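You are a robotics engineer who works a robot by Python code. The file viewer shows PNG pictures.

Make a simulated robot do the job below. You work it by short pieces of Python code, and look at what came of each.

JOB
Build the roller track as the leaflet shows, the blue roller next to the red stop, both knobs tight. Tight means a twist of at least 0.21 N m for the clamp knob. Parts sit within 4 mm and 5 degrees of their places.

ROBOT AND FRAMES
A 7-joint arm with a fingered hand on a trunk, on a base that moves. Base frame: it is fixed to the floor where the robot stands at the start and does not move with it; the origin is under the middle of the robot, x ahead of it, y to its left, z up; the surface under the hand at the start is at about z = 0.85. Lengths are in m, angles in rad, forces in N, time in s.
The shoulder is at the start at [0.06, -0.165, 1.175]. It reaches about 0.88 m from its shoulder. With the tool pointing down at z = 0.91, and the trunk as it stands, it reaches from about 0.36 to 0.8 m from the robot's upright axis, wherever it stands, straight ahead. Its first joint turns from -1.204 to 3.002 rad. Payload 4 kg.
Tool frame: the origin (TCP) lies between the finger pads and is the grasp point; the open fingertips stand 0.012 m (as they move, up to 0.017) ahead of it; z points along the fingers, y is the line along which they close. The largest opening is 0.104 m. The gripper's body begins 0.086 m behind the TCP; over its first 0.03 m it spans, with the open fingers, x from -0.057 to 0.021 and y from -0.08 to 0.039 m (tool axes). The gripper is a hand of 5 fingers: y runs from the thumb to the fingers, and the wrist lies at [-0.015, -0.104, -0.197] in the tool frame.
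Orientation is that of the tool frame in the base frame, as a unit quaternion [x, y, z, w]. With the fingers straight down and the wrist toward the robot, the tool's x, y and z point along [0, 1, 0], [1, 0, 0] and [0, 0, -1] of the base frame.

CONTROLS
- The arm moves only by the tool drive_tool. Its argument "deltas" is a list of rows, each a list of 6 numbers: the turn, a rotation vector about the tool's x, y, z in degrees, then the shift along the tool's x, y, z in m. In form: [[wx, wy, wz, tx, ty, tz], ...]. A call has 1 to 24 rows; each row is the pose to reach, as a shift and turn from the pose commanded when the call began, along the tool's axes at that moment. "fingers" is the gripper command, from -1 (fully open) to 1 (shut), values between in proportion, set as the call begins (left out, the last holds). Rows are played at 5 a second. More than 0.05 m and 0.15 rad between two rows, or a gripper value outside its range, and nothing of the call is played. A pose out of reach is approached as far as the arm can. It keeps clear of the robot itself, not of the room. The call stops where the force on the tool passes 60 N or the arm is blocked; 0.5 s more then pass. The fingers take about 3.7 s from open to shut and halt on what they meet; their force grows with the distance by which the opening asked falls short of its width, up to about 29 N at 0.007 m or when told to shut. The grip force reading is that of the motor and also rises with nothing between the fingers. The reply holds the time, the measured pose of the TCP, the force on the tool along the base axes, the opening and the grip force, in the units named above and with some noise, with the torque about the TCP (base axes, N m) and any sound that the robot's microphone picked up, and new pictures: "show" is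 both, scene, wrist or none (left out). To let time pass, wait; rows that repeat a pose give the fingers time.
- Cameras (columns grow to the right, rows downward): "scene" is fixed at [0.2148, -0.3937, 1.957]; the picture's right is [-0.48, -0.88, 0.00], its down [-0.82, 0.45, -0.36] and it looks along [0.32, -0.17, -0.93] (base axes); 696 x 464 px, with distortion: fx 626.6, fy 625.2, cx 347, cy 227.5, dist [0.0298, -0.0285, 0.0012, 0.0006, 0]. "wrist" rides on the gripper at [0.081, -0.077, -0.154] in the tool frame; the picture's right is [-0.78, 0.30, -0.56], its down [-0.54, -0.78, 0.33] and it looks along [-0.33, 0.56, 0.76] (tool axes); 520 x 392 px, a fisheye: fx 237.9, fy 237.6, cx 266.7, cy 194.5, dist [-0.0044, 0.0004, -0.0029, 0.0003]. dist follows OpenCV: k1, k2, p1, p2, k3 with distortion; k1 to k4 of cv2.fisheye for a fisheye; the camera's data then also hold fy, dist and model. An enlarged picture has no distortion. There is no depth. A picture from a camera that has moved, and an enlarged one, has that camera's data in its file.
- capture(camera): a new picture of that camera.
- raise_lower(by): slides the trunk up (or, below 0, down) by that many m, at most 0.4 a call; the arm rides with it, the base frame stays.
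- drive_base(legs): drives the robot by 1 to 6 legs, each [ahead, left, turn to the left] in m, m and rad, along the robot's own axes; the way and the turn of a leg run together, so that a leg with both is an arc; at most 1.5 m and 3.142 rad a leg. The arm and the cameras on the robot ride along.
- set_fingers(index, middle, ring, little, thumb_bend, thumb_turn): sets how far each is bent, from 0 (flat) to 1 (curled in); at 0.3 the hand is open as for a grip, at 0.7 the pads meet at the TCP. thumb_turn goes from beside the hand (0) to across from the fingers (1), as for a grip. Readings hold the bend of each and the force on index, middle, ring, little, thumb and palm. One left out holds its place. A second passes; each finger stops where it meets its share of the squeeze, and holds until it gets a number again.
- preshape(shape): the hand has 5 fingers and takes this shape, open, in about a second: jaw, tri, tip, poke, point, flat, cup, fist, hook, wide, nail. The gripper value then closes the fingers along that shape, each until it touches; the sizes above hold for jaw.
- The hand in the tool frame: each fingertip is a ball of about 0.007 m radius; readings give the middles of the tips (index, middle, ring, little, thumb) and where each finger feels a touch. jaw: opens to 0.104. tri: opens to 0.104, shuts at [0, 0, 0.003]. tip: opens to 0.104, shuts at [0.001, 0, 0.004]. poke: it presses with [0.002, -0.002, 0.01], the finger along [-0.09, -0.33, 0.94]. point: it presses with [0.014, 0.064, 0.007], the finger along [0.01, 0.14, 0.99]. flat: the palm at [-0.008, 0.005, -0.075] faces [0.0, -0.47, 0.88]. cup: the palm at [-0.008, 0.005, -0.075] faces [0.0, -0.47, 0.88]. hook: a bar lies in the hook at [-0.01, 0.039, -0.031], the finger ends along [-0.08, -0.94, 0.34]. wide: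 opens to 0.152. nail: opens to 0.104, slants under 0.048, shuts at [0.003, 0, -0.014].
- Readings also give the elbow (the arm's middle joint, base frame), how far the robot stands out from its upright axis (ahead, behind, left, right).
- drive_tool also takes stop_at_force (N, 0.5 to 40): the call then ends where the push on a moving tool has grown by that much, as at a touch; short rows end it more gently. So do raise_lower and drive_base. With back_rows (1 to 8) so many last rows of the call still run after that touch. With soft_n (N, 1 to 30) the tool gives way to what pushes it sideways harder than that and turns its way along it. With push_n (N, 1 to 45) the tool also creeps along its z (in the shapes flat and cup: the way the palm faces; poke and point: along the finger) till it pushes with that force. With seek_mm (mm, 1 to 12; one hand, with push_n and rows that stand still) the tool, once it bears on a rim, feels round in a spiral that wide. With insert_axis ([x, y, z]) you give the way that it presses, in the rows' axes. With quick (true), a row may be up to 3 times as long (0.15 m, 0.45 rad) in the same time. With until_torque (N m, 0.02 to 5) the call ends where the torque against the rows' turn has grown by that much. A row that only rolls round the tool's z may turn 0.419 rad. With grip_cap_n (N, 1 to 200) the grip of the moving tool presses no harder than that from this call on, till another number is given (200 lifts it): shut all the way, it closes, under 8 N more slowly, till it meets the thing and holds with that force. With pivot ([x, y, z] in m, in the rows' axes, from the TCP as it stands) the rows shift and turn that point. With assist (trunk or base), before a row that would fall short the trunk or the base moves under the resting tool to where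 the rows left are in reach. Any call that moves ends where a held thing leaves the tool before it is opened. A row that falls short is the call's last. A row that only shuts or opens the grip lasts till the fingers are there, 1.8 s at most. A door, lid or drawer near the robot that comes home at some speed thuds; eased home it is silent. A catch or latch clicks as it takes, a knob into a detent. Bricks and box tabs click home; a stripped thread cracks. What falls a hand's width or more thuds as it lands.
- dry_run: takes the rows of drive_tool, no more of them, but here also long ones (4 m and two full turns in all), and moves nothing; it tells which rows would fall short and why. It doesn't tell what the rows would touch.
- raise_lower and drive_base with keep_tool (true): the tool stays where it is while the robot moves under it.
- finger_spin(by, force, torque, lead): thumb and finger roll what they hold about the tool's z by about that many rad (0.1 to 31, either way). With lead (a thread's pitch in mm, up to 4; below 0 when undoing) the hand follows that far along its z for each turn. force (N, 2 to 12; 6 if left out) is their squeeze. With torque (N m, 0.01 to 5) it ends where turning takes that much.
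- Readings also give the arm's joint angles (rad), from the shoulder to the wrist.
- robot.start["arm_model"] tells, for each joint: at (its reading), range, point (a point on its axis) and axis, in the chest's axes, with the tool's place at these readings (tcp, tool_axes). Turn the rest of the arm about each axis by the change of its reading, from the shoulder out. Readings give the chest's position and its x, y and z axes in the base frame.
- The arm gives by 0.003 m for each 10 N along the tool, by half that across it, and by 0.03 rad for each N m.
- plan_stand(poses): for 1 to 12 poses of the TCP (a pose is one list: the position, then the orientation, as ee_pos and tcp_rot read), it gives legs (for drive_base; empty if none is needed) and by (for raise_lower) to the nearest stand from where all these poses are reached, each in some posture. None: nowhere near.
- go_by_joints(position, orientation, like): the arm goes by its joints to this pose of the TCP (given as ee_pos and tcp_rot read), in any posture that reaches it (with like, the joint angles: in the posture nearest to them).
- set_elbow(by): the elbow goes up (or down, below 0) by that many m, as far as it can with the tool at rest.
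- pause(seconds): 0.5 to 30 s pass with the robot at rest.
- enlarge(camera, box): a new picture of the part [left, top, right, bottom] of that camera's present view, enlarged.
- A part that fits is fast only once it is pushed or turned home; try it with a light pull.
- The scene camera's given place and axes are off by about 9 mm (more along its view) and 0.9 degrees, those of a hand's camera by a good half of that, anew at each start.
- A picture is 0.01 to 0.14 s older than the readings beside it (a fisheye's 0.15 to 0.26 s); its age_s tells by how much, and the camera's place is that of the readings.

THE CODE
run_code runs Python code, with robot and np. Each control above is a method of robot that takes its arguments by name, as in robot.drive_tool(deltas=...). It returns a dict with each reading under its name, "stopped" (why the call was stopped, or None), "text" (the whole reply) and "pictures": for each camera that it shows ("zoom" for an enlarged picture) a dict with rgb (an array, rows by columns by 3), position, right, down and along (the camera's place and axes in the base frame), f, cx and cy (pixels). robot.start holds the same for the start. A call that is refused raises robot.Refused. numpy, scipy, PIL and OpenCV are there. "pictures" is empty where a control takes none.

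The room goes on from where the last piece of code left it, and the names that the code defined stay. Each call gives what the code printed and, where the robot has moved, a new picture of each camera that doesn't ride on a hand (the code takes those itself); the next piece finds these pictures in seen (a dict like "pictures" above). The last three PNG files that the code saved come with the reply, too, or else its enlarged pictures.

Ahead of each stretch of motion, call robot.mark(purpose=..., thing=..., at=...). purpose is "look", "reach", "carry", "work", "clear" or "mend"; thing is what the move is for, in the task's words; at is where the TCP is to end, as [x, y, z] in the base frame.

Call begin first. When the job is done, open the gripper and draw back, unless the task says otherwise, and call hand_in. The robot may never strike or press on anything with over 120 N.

Request:
begin()

```text
The code runs in /workdir/runs/start0.
time: 0.0
ee_pos: [0.4142, -0.3185, 1.1645]
tcp_rot: [0.708, 0.706, 0.001, -0.001]
force: [-0.2, -0.1, 1.0]
moment: [-0.01, -0.01, -0.03]
finger_gap: 0.1035
gripper_force: 0.1
shape: jaw
bend: [0.3, 0.3, 0.3, 0.3, 0.3, 0.97]
finger forces: [0.0, 0.0, 0.0, 0.1, 0.0, 0.0]
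fingertips: [[0.0059, 0.0586, 0.0031], [-0.0108, 0.0594, 0.0038], [-0.0277, 0.0599, 0.0007], [-0.0428, 0.0572, -0.0188], [0.0004, -0.0586, 0.0022]]
joint angles: [0.37, 2.002, 0.033, 2.14, 1.799, -1.136, 0.585]
elbow: [0.0269, -0.4735, 1.3128]
trunk travel left (down, up): [-0.67, 0.24]
robot x, y, heading: [-0.0032, 0.0009, -0.001]
stands out: [0.49, 0.24, 0.24, 0.558]
chest position: [0.0011, -0.0048, 1.1755]
chest axes: [[1.0, 0.0, -0.0009], [0.0, 1.0, 0.0036], [0.0009, -0.0036, 1.0]]
at 0 s; pictures: scene
```

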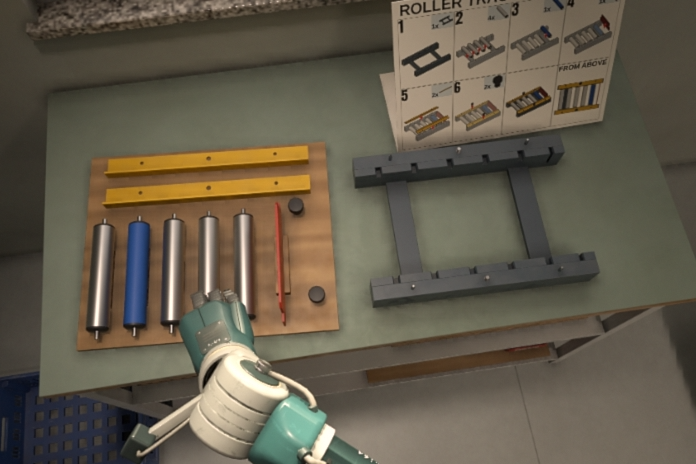

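```python
from PIL import Image
import cv2, json
print(robot.start.keys())
print({k:v for k,v in robot.start.items() if k not in ('pictures','text')})
def sv(p,name):
    Image.fromarray(p['rgb']).save(name)
r=robot.enlarge(camera='scene',box=[385,0,635,160]); print(r['text']); z=r['pictures']['zoom']; print({k:v for k,v in z.items() if k!='rgb'}, z['rgb'].shape); sv(z,'leaf.png')
r=robot.enlarge(camera='scene',box=[340,125,615,315]); zf=r['pictures']['zoom']; sv(zf,'frame.png')
r=robot.enlarge(camera='scene',box=[60,130,360,360]); zp=r['pictures']['zoom']; sv(zp,'parts.png')
```

```text
dict_keys(['stopped', 'text', 'time', 'ee_pos', 'tcp_rot', 'force', 'moment', 'finger_gap', 'gripper_force', 'shape', 'bend', 'finger forces', 'fingertips', 'joint angles', 'elbow', 'trunk travel left (down, up)', 'robot x, y, heading', 'stands out', 'chest position', 'chest axes', 'pictures', 'arm_model'])
{'stopped': None, 'time': 0.0, 'ee_pos': [0.4142, -0.3185, 1.1645], 'tcp_rot': [0.708, 0.706, 0.001, -0.001], 'force': [-0.2, -0.1, 1.0], 'moment': [-0.01, -0.01, -0.03], 'finger_gap': 0.1035, 'gripper_force': 0.1, 'shape': 'jaw', 'bend': [0.3, 0.3, 0.3, 0.3, 0.3, 0.97], 'finger forces': [0.0, 0.0, 0.0, 0.1, 0.0, 0.0], 'fingertips': [[0.0059, 0.0586, 0.0031], [-0.0108, 0.0594, 0.0038], [-0.0277, 0.0599, 0.0007], [-0.0428, 0.0572, -0.0188], [0.0004, -0.0586, 0.0022]], 'joint angles': [0.37, 2.002, 0.033, 2.14, 1.799, -1.136, 0.585], 'elbow': [0.0269, -0.4735, 1.3128], 'trunk travel left (down, up)': [-0.67, 0.24], 'robot x, y, heading': [-0.0032, 0.0009, -0.001], 'stands out': [0.49, 0.24, 0.24, 0.558], 'chest position': [0.0011, -0.0048, 1.1755], 'chest axes': [[1.0, 0.0, -0.0009], [0.0, 1.0, 0.0036], [0.0009, -0.0036, 1.0]], 'arm_model': {'at': [0.37001, 2.00207, 0.03229, 2.1403, 1.79978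, -1.13586, 0.58503], 'range': [[-1.15192, 2.96706], [-0.40143, 2.56563], [-2.56563, 2.56563], [0.03491, 2.51327], [-2.86234, 2.86234], [-2.00713, 2.00713], [-3.00197, 3.00197]], 'point': [[0.0589, -0.0907, 0.0003], [0.0589, -0.1607, 0.0005], [0.0435, -0.2533, 0.0406], [0.0258, -0.4688, 0.1419], [0.121, -0.4326, 0.1646], [0.3075, -0.3234, 0.1899], [0.3406, -0.3237, 0.146]], 'axis': [[0.0, -1.0, 0.0036], [-0.932, -0.0013, -0.3625], [-0.1515, -0.907, 0.3929], [-0.3592, 0.4208, 0.833], [0.8572, 0.5017, 0.1162], [0.4409, -0.8316, 0.3378], [0.6025, -0.0048, -0.7981]], 'slides': [False, False, False, False, False, False, False], 'tcp': [0.4121, -0.3096, -0.0073], 'tool_axes': [[-0.0002, 1.0, -0.0061], [1.0, 0.0002, 0.0008], [0.0008, -0.0061, -1.0]]}}
2.80 times; it has an f, cx and cy of its own
{'position': array([ 0.2148, -0.3937,  1.957 ]), 'right': array([-0.4807, -0.8769,  0.    ]), 'down': array([-0.8178,  0.4483, -0.361 ]), 'along': array([ 0.3165, -0.1735, -0.9326]), 'f': 1755.2, 'cx': -106.3, 'cy': 642.8, 'age_s': 0.056} (460, 696, 3)
at 0 s; pictures: leaf.png, frame.png, parts.png
```

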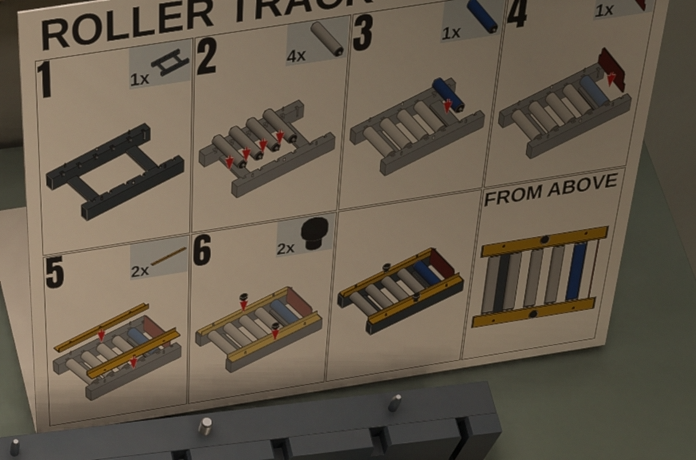

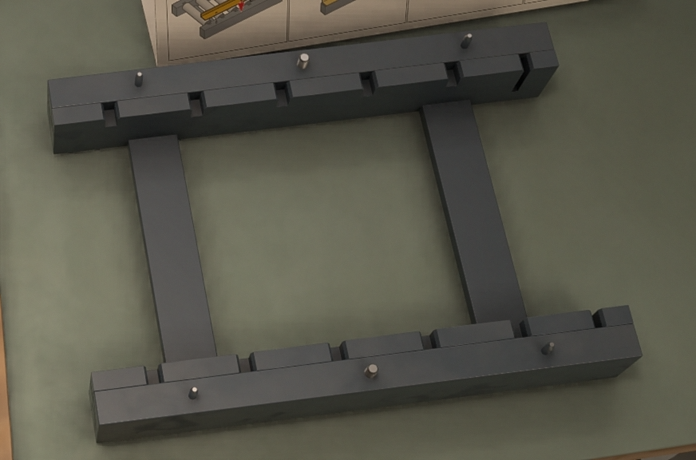

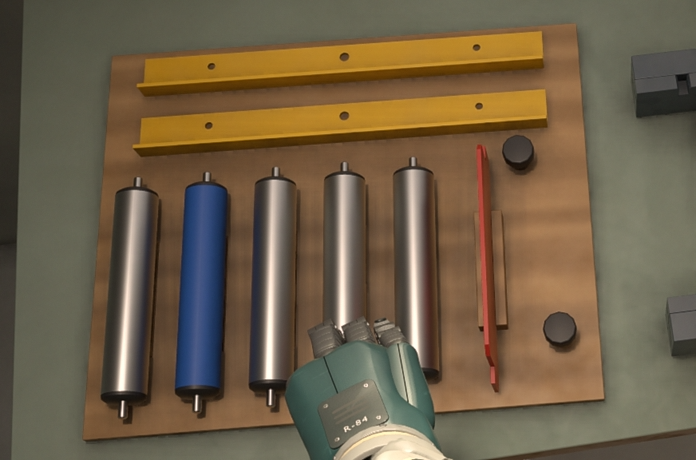

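```python
def zoom(box,name,cam='scene'):
    r=robot.enlarge(camera=cam,box=box); z=r['pictures']['zoom']; sv(z,name); print(r['text']); return z
z1=zoom([395,75,505,150],'l1.png')
z2=zoom([500,55,615,135],'l2.png')
z3=zoom([505,0,625,75],'l3.png')
```

```text
6.12 times; it has an f, cx and cy of its own
5.74 times; it has an f, cx and cy of its own
5.85 times; it has an f, cx and cy of its own
at 0 s; pictures: l1.png, l2.png, l3.png
```

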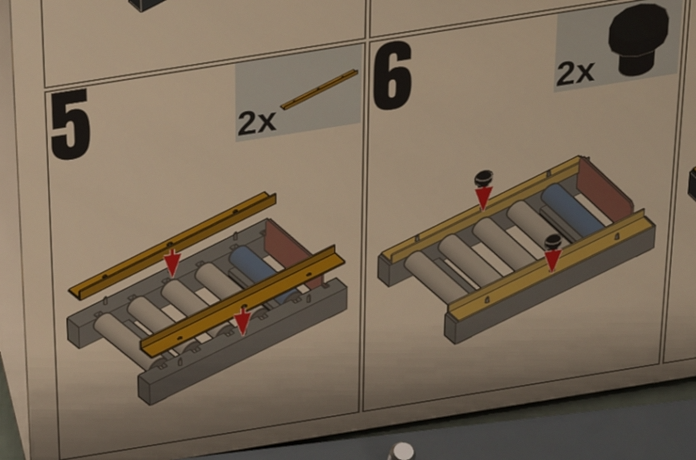

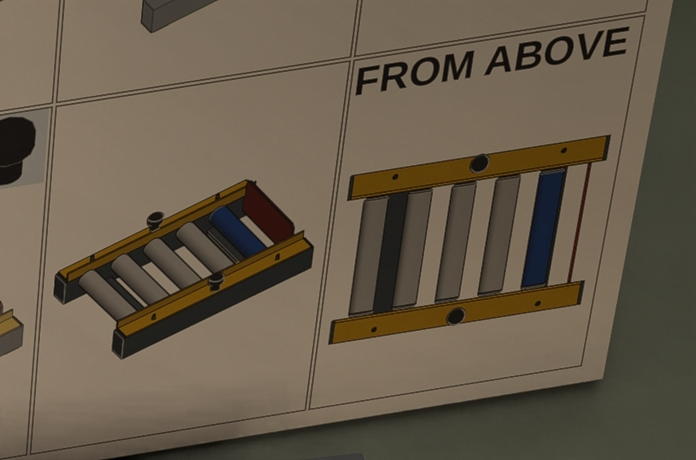

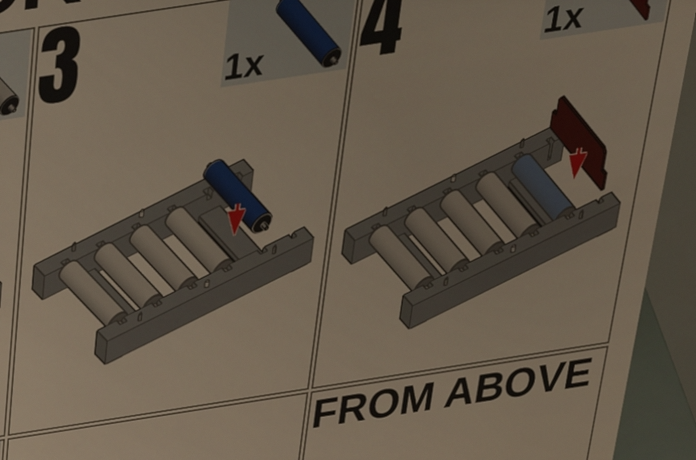

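```python
def crop(p,box,name,s=3,gain=1.0):
    im=Image.fromarray(np.clip(p['rgb'].astype(float)*gain,0,255).astype(np.uint8)).crop(box); im=im.resize((int(im.width*s),int(im.height*s)),Image.BICUBIC); im.save(name)
crop(z1,(50,150,680,420),'a.png',2.2,1.5)
crop(z2,(40,120,630,370),'b.png',2.3,1.7)
r=robot.capture(camera='wrist'); w0=r['pictures']['wrist']; print({k:v for k,v in w0.items() if k!='rgb'}); crop(w0,(0,0,520,392),'w.png',2)
print({k:v for k,v in robot.start['pictures']['scene'].items() if k!='rgb'})
```

```text
{'position': array([ 0.3396, -0.2377,  1.3195]), 'right': array([ 0.2965, -0.775 ,  0.558 ]), 'down': array([-0.7765, -0.5358, -0.3316]), 'along': array([ 0.5559, -0.335 , -0.7606]), 'f': 237.9, 'cx': 266.7, 'cy': 194.5, 'fy': 237.6, 'dist': array([-0.0044,  0.0004, -0.0029,  0.0003]), 'model': 'fisheye', 'age_s': 0.234}
{'position': array([ 0.2148, -0.3937,  1.957 ]), 'right': array([-0.4807, -0.8769,  0.    ]), 'down': array([-0.8178,  0.4483, -0.361 ]), 'along': array([ 0.3165, -0.1735, -0.9326]), 'f': 626.6, 'cx': 347.0, 'cy': 227.5, 'fy': 625.2, 'dist': array([ 0.0298, -0.0285,  0.0012,  0.0006,  0.    ]), 'model': 'radial', 'age_s': 0.056}
at 0 s; pictures: a.png, b.png, w.png
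```

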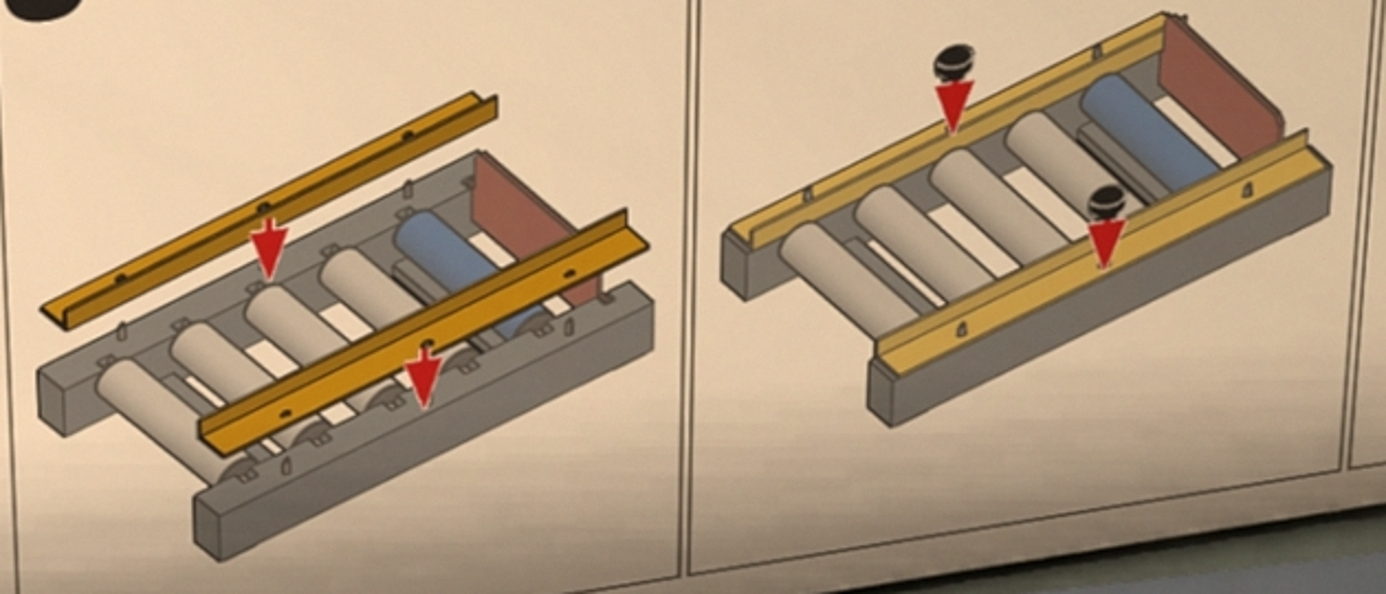

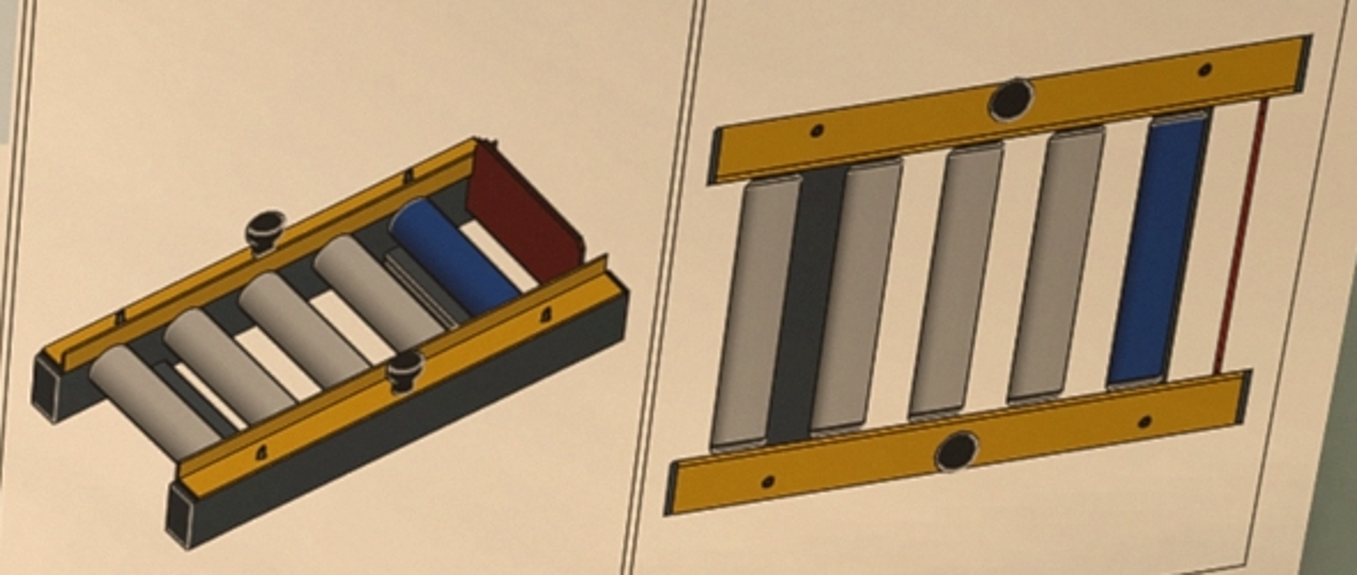

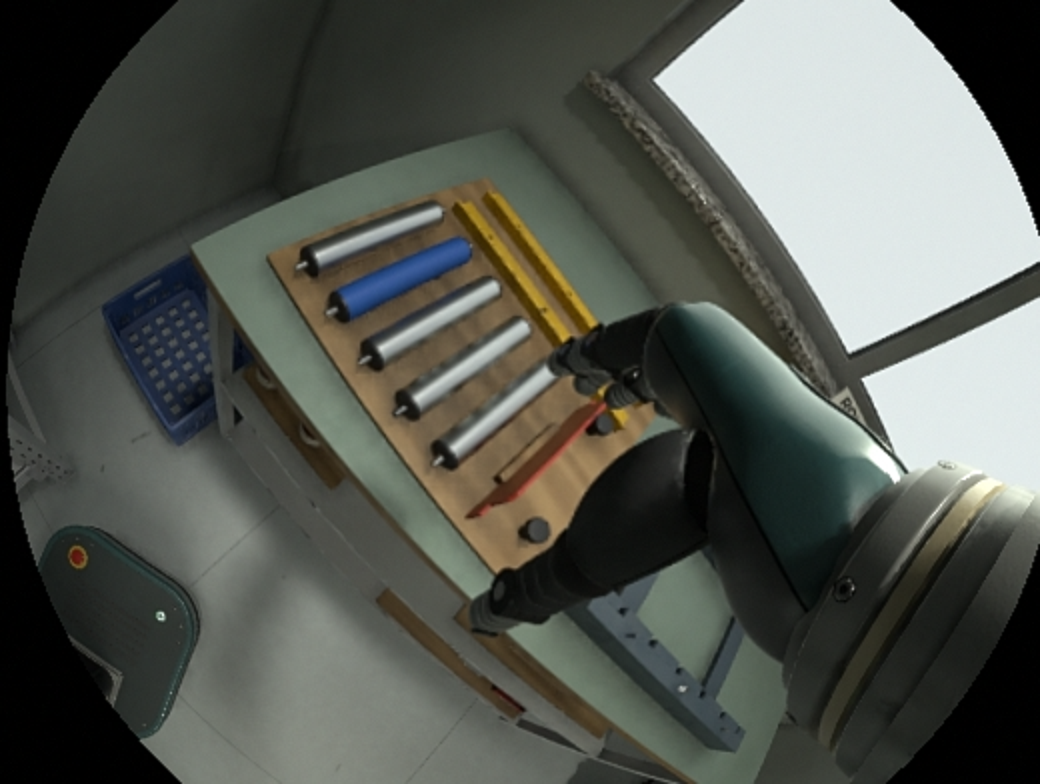

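```python
from scipy.spatial.transform import Rotation as Rot
from scipy.optimize import least_squares
np.set_printoptions(precision=4,suppress=True,linewidth=160)
def camR(p): return np.stack([p['right'],p['down'],p['along']],1)
def ray_c(p,uv):
    u,v=uv; m=p.get('model')
    K=np.array([[p['f'],0,p['cx']],[0,p.get('fy',p['f']),p['cy']],[0,0,1.]])
    if m=='fisheye':
        x=(u-p['cx'])/K[0,0]; y=(v-p['cy'])/K[1,1]; td=np.hypot(x,y); t=td; k=p['dist']
        for i in range(20): t=td/(1+k[0]*t**2+k[1]*t**4+k[2]*t**6+k[3]*t**8)
        d=np.array([x/td*np.sin(t),y/td*np.sin(t),np.cos(t)])
    elif m=='radial':
        xy=cv2.undistortPoints(np.array([[[u,v]]],float),K,np.array(p['dist']))[0,0]; d=np.array([xy[0],xy[1],1])
    else: d=np.array([(u-p['cx'])/K[0,0],(v-p['cy'])/K[1,1],1])
    return d/np.linalg.norm(d)
def ray(p,uv):
    d=camR(p)@ray_c(p,uv); return np.array(p['position']),d/np.linalg.norm(d)
def onz(p,uv,z):
    o,d=ray(p,uv); return o+d*(z-o[2])/d[2]
def proj(p,X):
    X=np.atleast_2d(np.array(X,float)); c=(X-p['position'])@np.linalg.inv(camR(p)).T; m=p.get('model'); fy=p.get('fy',p['f'])
    if m=='fisheye':
        r=np.hypot(c[:,0],c[:,1]); t=np.arctan2(r,c[:,2]); k=p['dist']; td=t*(1+k[0]*t**2+k[1]*t**4+k[2]*t**6+k[3]*t**8)
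        x=c[:,0]/r*td; y=c[:,1]/r*td
    else:
        x=c[:,0]/c[:,2]; y=c[:,1]/c[:,2]
        if m=='radial':
            k1,k2,p1,p2,k3=p['dist']; r2=x*x+y*y; s=1+k1*r2+k2*r2**2+k3*r2**3
            x,y=x*s+2*p1*x*y+p2*(r2+2*x*x), y*s+p1*(r2+2*y*y)+2*p2*x*y
    return np.stack([x*p['f']+p['cx'],y*fy+p['cy']],1)
def tri(obs):
    A=np.zeros((3,3));b=np.zeros(3);rs=[]
    for p,uv in obs:
        o,d=ray(p,uv); M=np.eye(3)-np.outer(d,d); A+=M; b+=M@o; rs.append((o,M))
    X=np.linalg.solve(A,b); return X,[round(float(np.linalg.norm(M@(X-o))),4) for o,M in rs]
s0=robot.start['pictures']['scene']
for n,uv in dict(tl=(111,56),tr=(576,24),br=(605,399),bl=(83,440)).items(): print('mat',n,onz(zp,uv,0.85))
for n,uv in dict(tl=(47,92),bl=(38,396),br=(696,298),tr=(622,50)).items(): print('table',n,onz(s0,uv,0.85))
for n,uv in dict(a=(54,153),b=(98,442),c=(616,377),d=(538,96)).items(): print('frame',n,onz(zf,uv,0.85))
print(tri([(zp,(83,440)),(w0,(267/2,254/2))]))
print(tri([(zp,(111,56)),(w0,(487/2,178/2))]))
print(tri([(zp,(560,328)),(w0,(537/2,529/2))]))
print(tri([(zf,(372,369)),(w0,(683/2,688/2))]))
za=zoom([255,185,365,335],'a.png')
zb=zoom([345,135,460,205],'b.png')
zc=zoom([455,120,570,195],'c.png')
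```

```text
mat tl [ 0.9627 -0.228   0.85  ]
mat tr [ 0.7728 -0.649   0.85  ]
mat br [ 0.4259 -0.4939  0.85  ]
mat bl [ 0.6151 -0.0729  0.85  ]
table tl [ 1.1503 -0.2025  0.85  ]
table bl [0.5735 0.0109 0.85  ]
table br [ 0.1689 -1.0856  0.85  ]
table tr [ 0.6652 -1.3036  0.85  ]
frame a [ 0.6547 -0.6528  0.85  ]
frame b [ 0.4313 -0.5666  0.85  ]
frame c [ 0.2862 -0.9363  0.85  ]
frame d [ 0.5096 -1.0239  0.85  ]
(array([ 0.6   , -0.089 ,  0.8928]), [0.0036, 0.0036])
(array([ 0.946 , -0.2339,  0.8733]), [0.0024, 0.0024])
(array([ 0.4933, -0.4839,  0.9012]), [0.0036, 0.0036])
(array([ 0.3741, -0.7533,  0.9207]), [0.0041, 0.0041])
3.06 times; it has an f, cx and cy of its own
6.06 times; it has an f, cx and cy of its own
6.09 times; it has an f, cx and cy of its own
at 0 s; pictures: a.png, b.png, c.png
```

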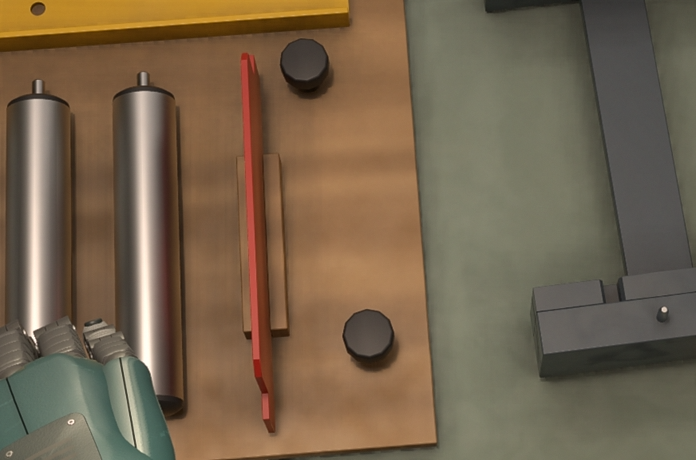

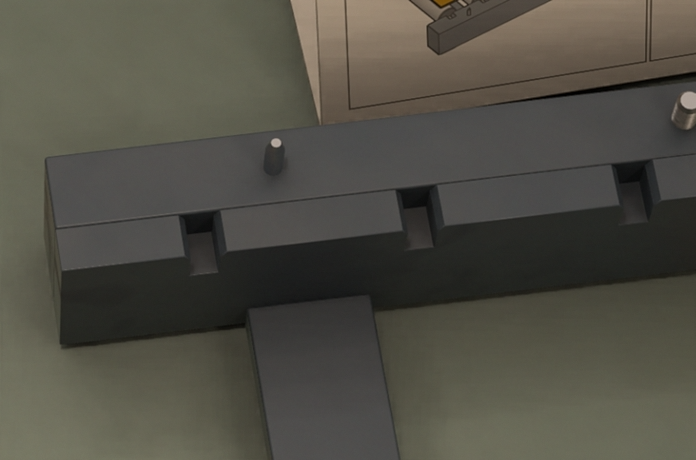

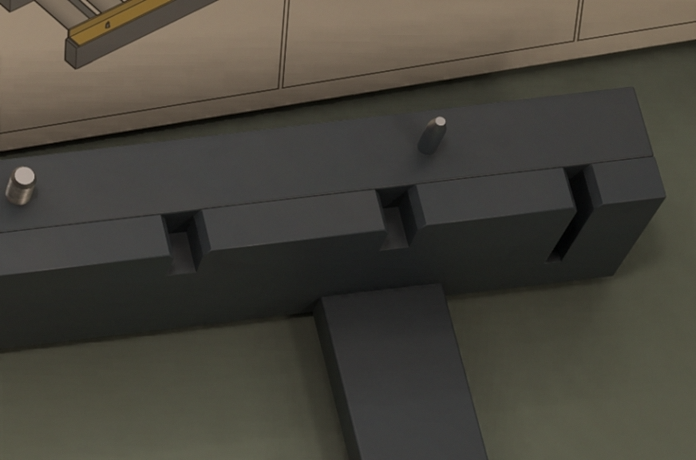

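```python
wa=zoom([270,280,385,385],'a.png','wrist'); print({k:v for k,v in wa.items() if k!='rgb'},wa['rgb'].shape)
wb=zoom([205,185,320,280],'b.png','wrist'); print({k:v for k,v in wb.items() if k!='rgb'})
wc=zoom([125,80,305,215],'c.png','wrist'); print({k:v for k,v in wc.items() if k!='rgb'})
for p,n in ((wa,'a'),(wb,'b'),(wc,'c')): crop(p,(0,0,p['rgb'].shape[1],p['rgb'].shape[0]),n+'.png',2,1.3)
```

```text
2.70 times; it has an f, cx and cy of its own
{'position': array([ 0.3396, -0.2377,  1.3195]), 'right': array([ 0.2965, -0.775 ,  0.558 ]), 'down': array([-0.7765, -0.5358, -0.3316]), 'along': array([ 0.5559, -0.335 , -0.7606]), 'f': 643.1, 'cx': 18.9, 'cy': -242.2, 'age_s': 0.234} (520, 520, 3)
4.23 times; it has an f, cx and cy of its own
{'position': array([ 0.3396, -0.2377,  1.3195]), 'right': array([ 0.2965, -0.775 ,  0.558 ]), 'down': array([-0.7765, -0.5358, -0.3316]), 'along': array([ 0.5559, -0.335 , -0.7606]), 'f': 1006.2, 'cx': 279.6, 'cy': 86.3, 'age_s': 0.234}
2.35 times; it has an f, cx and cy of its own
{'position': array([ 0.3396, -0.2377,  1.3195]), 'right': array([ 0.2965, -0.775 ,  0.558 ]), 'down': array([-0.7765, -0.5358, -0.3316]), 'along': array([ 0.5559, -0.335 , -0.7606]), 'f': 560.0, 'cx': 420.8, 'cy': 402.4, 'age_s': 0.234}
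at 0 s; pictures: a.png, b.png, c.png
```

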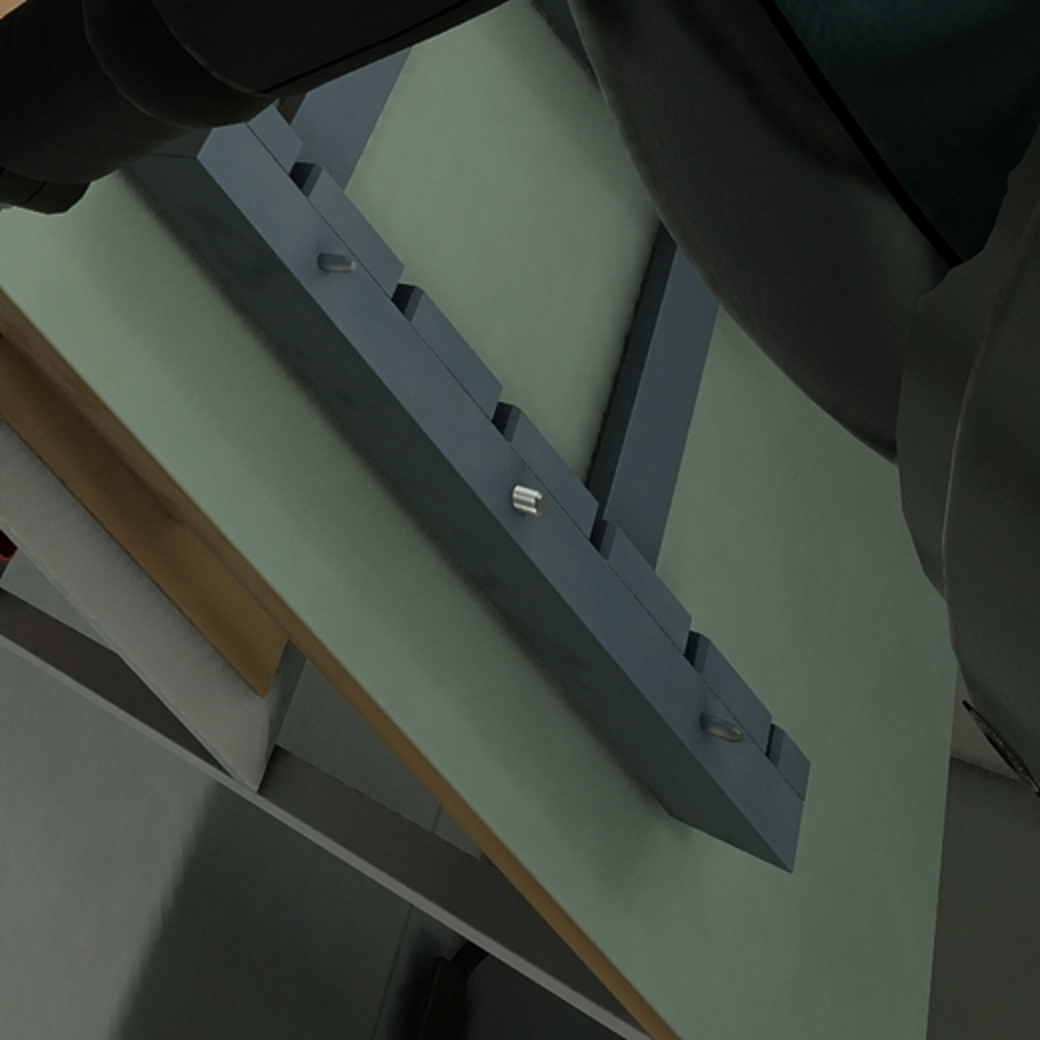

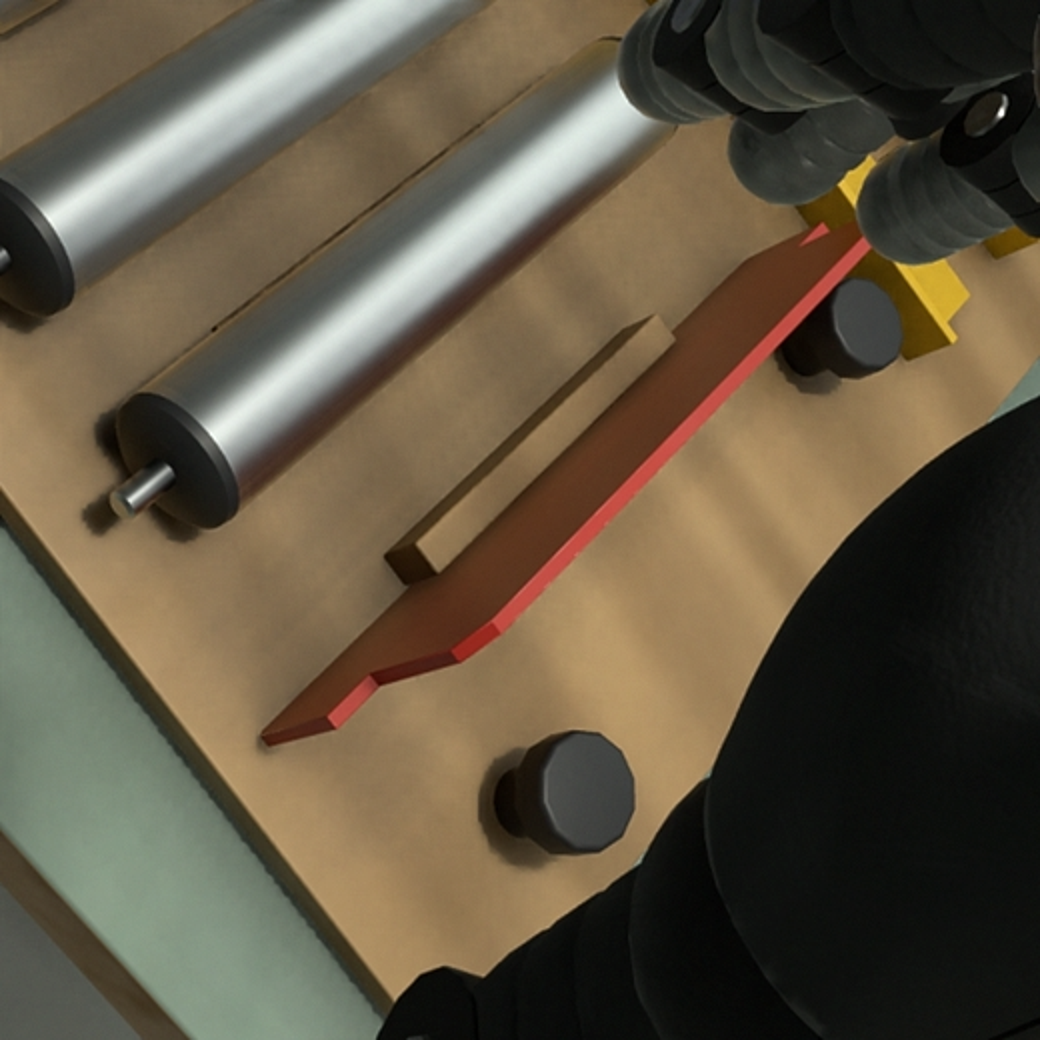

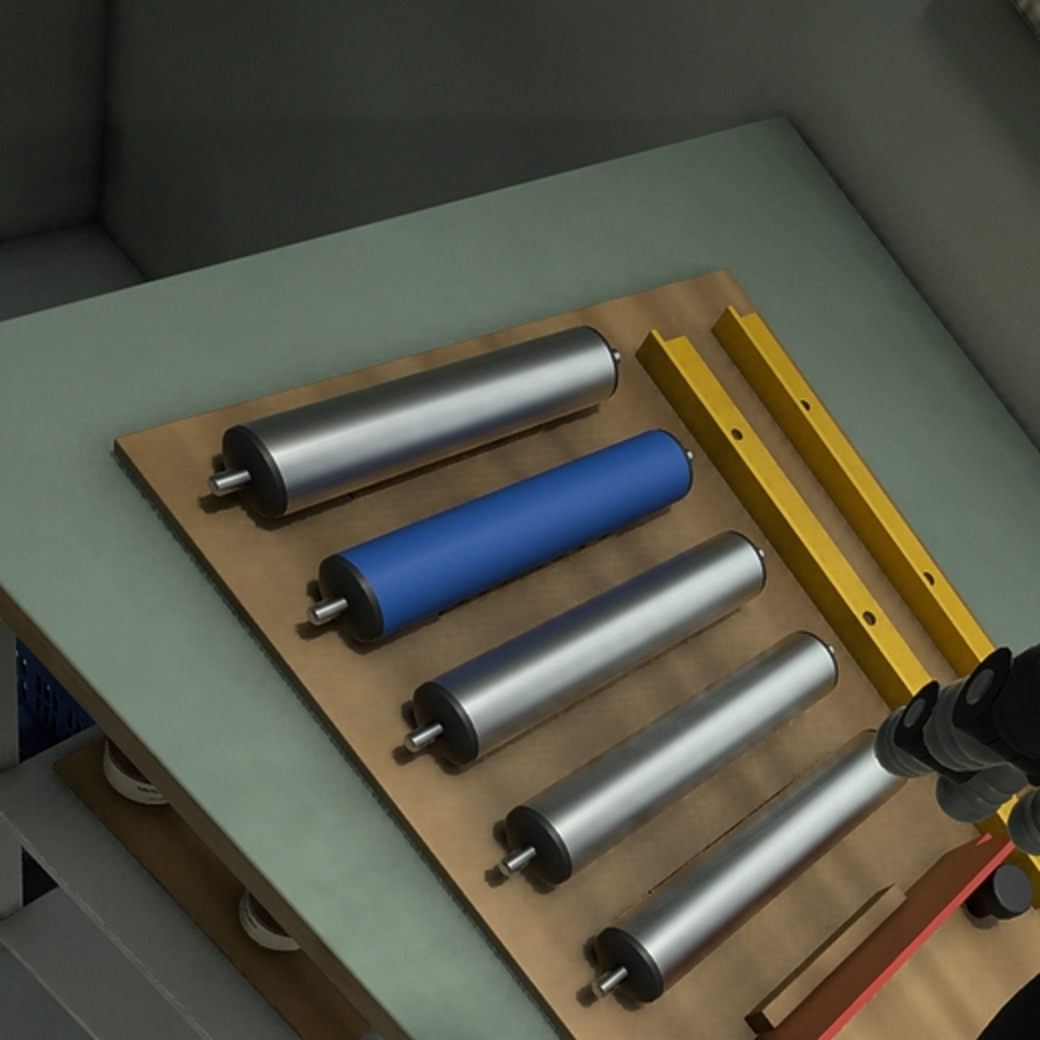

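```python
def scaled(p,s,box=None):
    H,W=p['rgb'].shape[:2]
    if box is None: box=(0,0,W,H)
    x0,y0,x1,y1=box
    M=np.array([[s,0,(-x0+0.5)*s-0.5],[0,s,(-y0+0.5)*s-0.5]])
    src=p['rgb']
    if s<0.8: src=cv2.GaussianBlur(src,(0,0),0.4/s)
    q=dict(p); q['rgb']=cv2.warpAffine(src,M,(int((x1-x0)*s),int((y1-y0)*s)),flags=cv2.INTER_CUBIC)
    q['f']=p['f']*s; q['cx']=p['cx']*s+M[0,2]; q['cy']=p['cy']*s+M[1,2]
    if 'fy' in p: q['fy']=p['fy']*s
    return q
def show(p,name,gam=0.75,pts=None,lines=None):
    im=(255*(p['rgb']/255.)**gam).astype(np.uint8).copy()
    if lines is not None:
        for a,b in lines: cv2.line(im,tuple(int(round(x*16)) for x in a),tuple(int(round(x*16)) for x in b),(0,255,0),1,cv2.LINE_AA,4)
    if pts is not None:
        for a in pts: cv2.circle(im,tuple(int(round(x*16)) for x in a),32,(255,0,255),-1,cv2.LINE_AA,4)
    Image.fromarray(im).save(name)
def mosaic(cam,box,tw,th,s):
    x0,y0,x1,y1=box; nx=int(np.ceil((x1-x0)/tw/0.9)); ny=int(np.ceil((y1-y0)/th/0.9)); T=[]
    for y in np.linspace(y0,y1-th,ny):
        for x in np.linspace(x0,x1-tw,nx):
            T.append(robot.enlarge(camera=cam,box=[int(x),int(y),int(x+tw),int(y+th)])['pictures']['zoom'])
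    f=s*(626.6 if cam=='scene' else 237.9)
    lo=np.min([[-t['cx']/t['f'],-t['cy']/t['f']] for t in T],0); hi=np.max([[(t['rgb'].shape[1]-t['cx'])/t['f'],(t['rgb'].shape[0]-t['cy'])/t['f']] for t in T],0)
    W,H=((hi-lo)*f).astype(int); cx,cy=-lo*f
    acc=np.zeros((H,W,3),np.float32); wt=np.zeros((H,W),np.float32)
    for t in T:
        k=f/t['f']; M=np.array([[k,0,cx-k*t['cx']],[0,k,cy-k*t['cy']]]); h,w=t['rgb'].shape[:2]
        m=np.outer(np.minimum(np.arange(h),np.arange(h)[::-1]).clip(0,40),np.minimum(np.arange(w),np.arange(w)[::-1]).clip(0,40)).astype(np.float32)
        mm=cv2.warpAffine(m,M,(W,H)); acc+=cv2.warpAffine(t['rgb'],M,(W,H),flags=cv2.INTER_CUBIC,borderMode=cv2.BORDER_REPLICATE)*mm[...,None]; wt+=mm
    q={k:T[0][k] for k in ('position','right','down','along')}; q.update(rgb=(acc/np.maximum(wt,1e-6)[...,None]).clip(0,255).astype(np.uint8),f=f,cx=cx,cy=cy,cam=cam)
    return q
import time
t=time.time(); M0=mosaic('scene',(65,120,615,360),116,77,6); print(M0['rgb'].shape, time.time()-t)
A1=scaled(M0,0.85,(0,60,1750,1440)); A2=scaled(M0,0.95,(1680,40,3280,1180))
show(A1,'a.png'); show(A2,'b.png')
```

```text
(1441, 3294, 3) 20.57110571861267
at 0 s; pictures: a.png, b.png
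```

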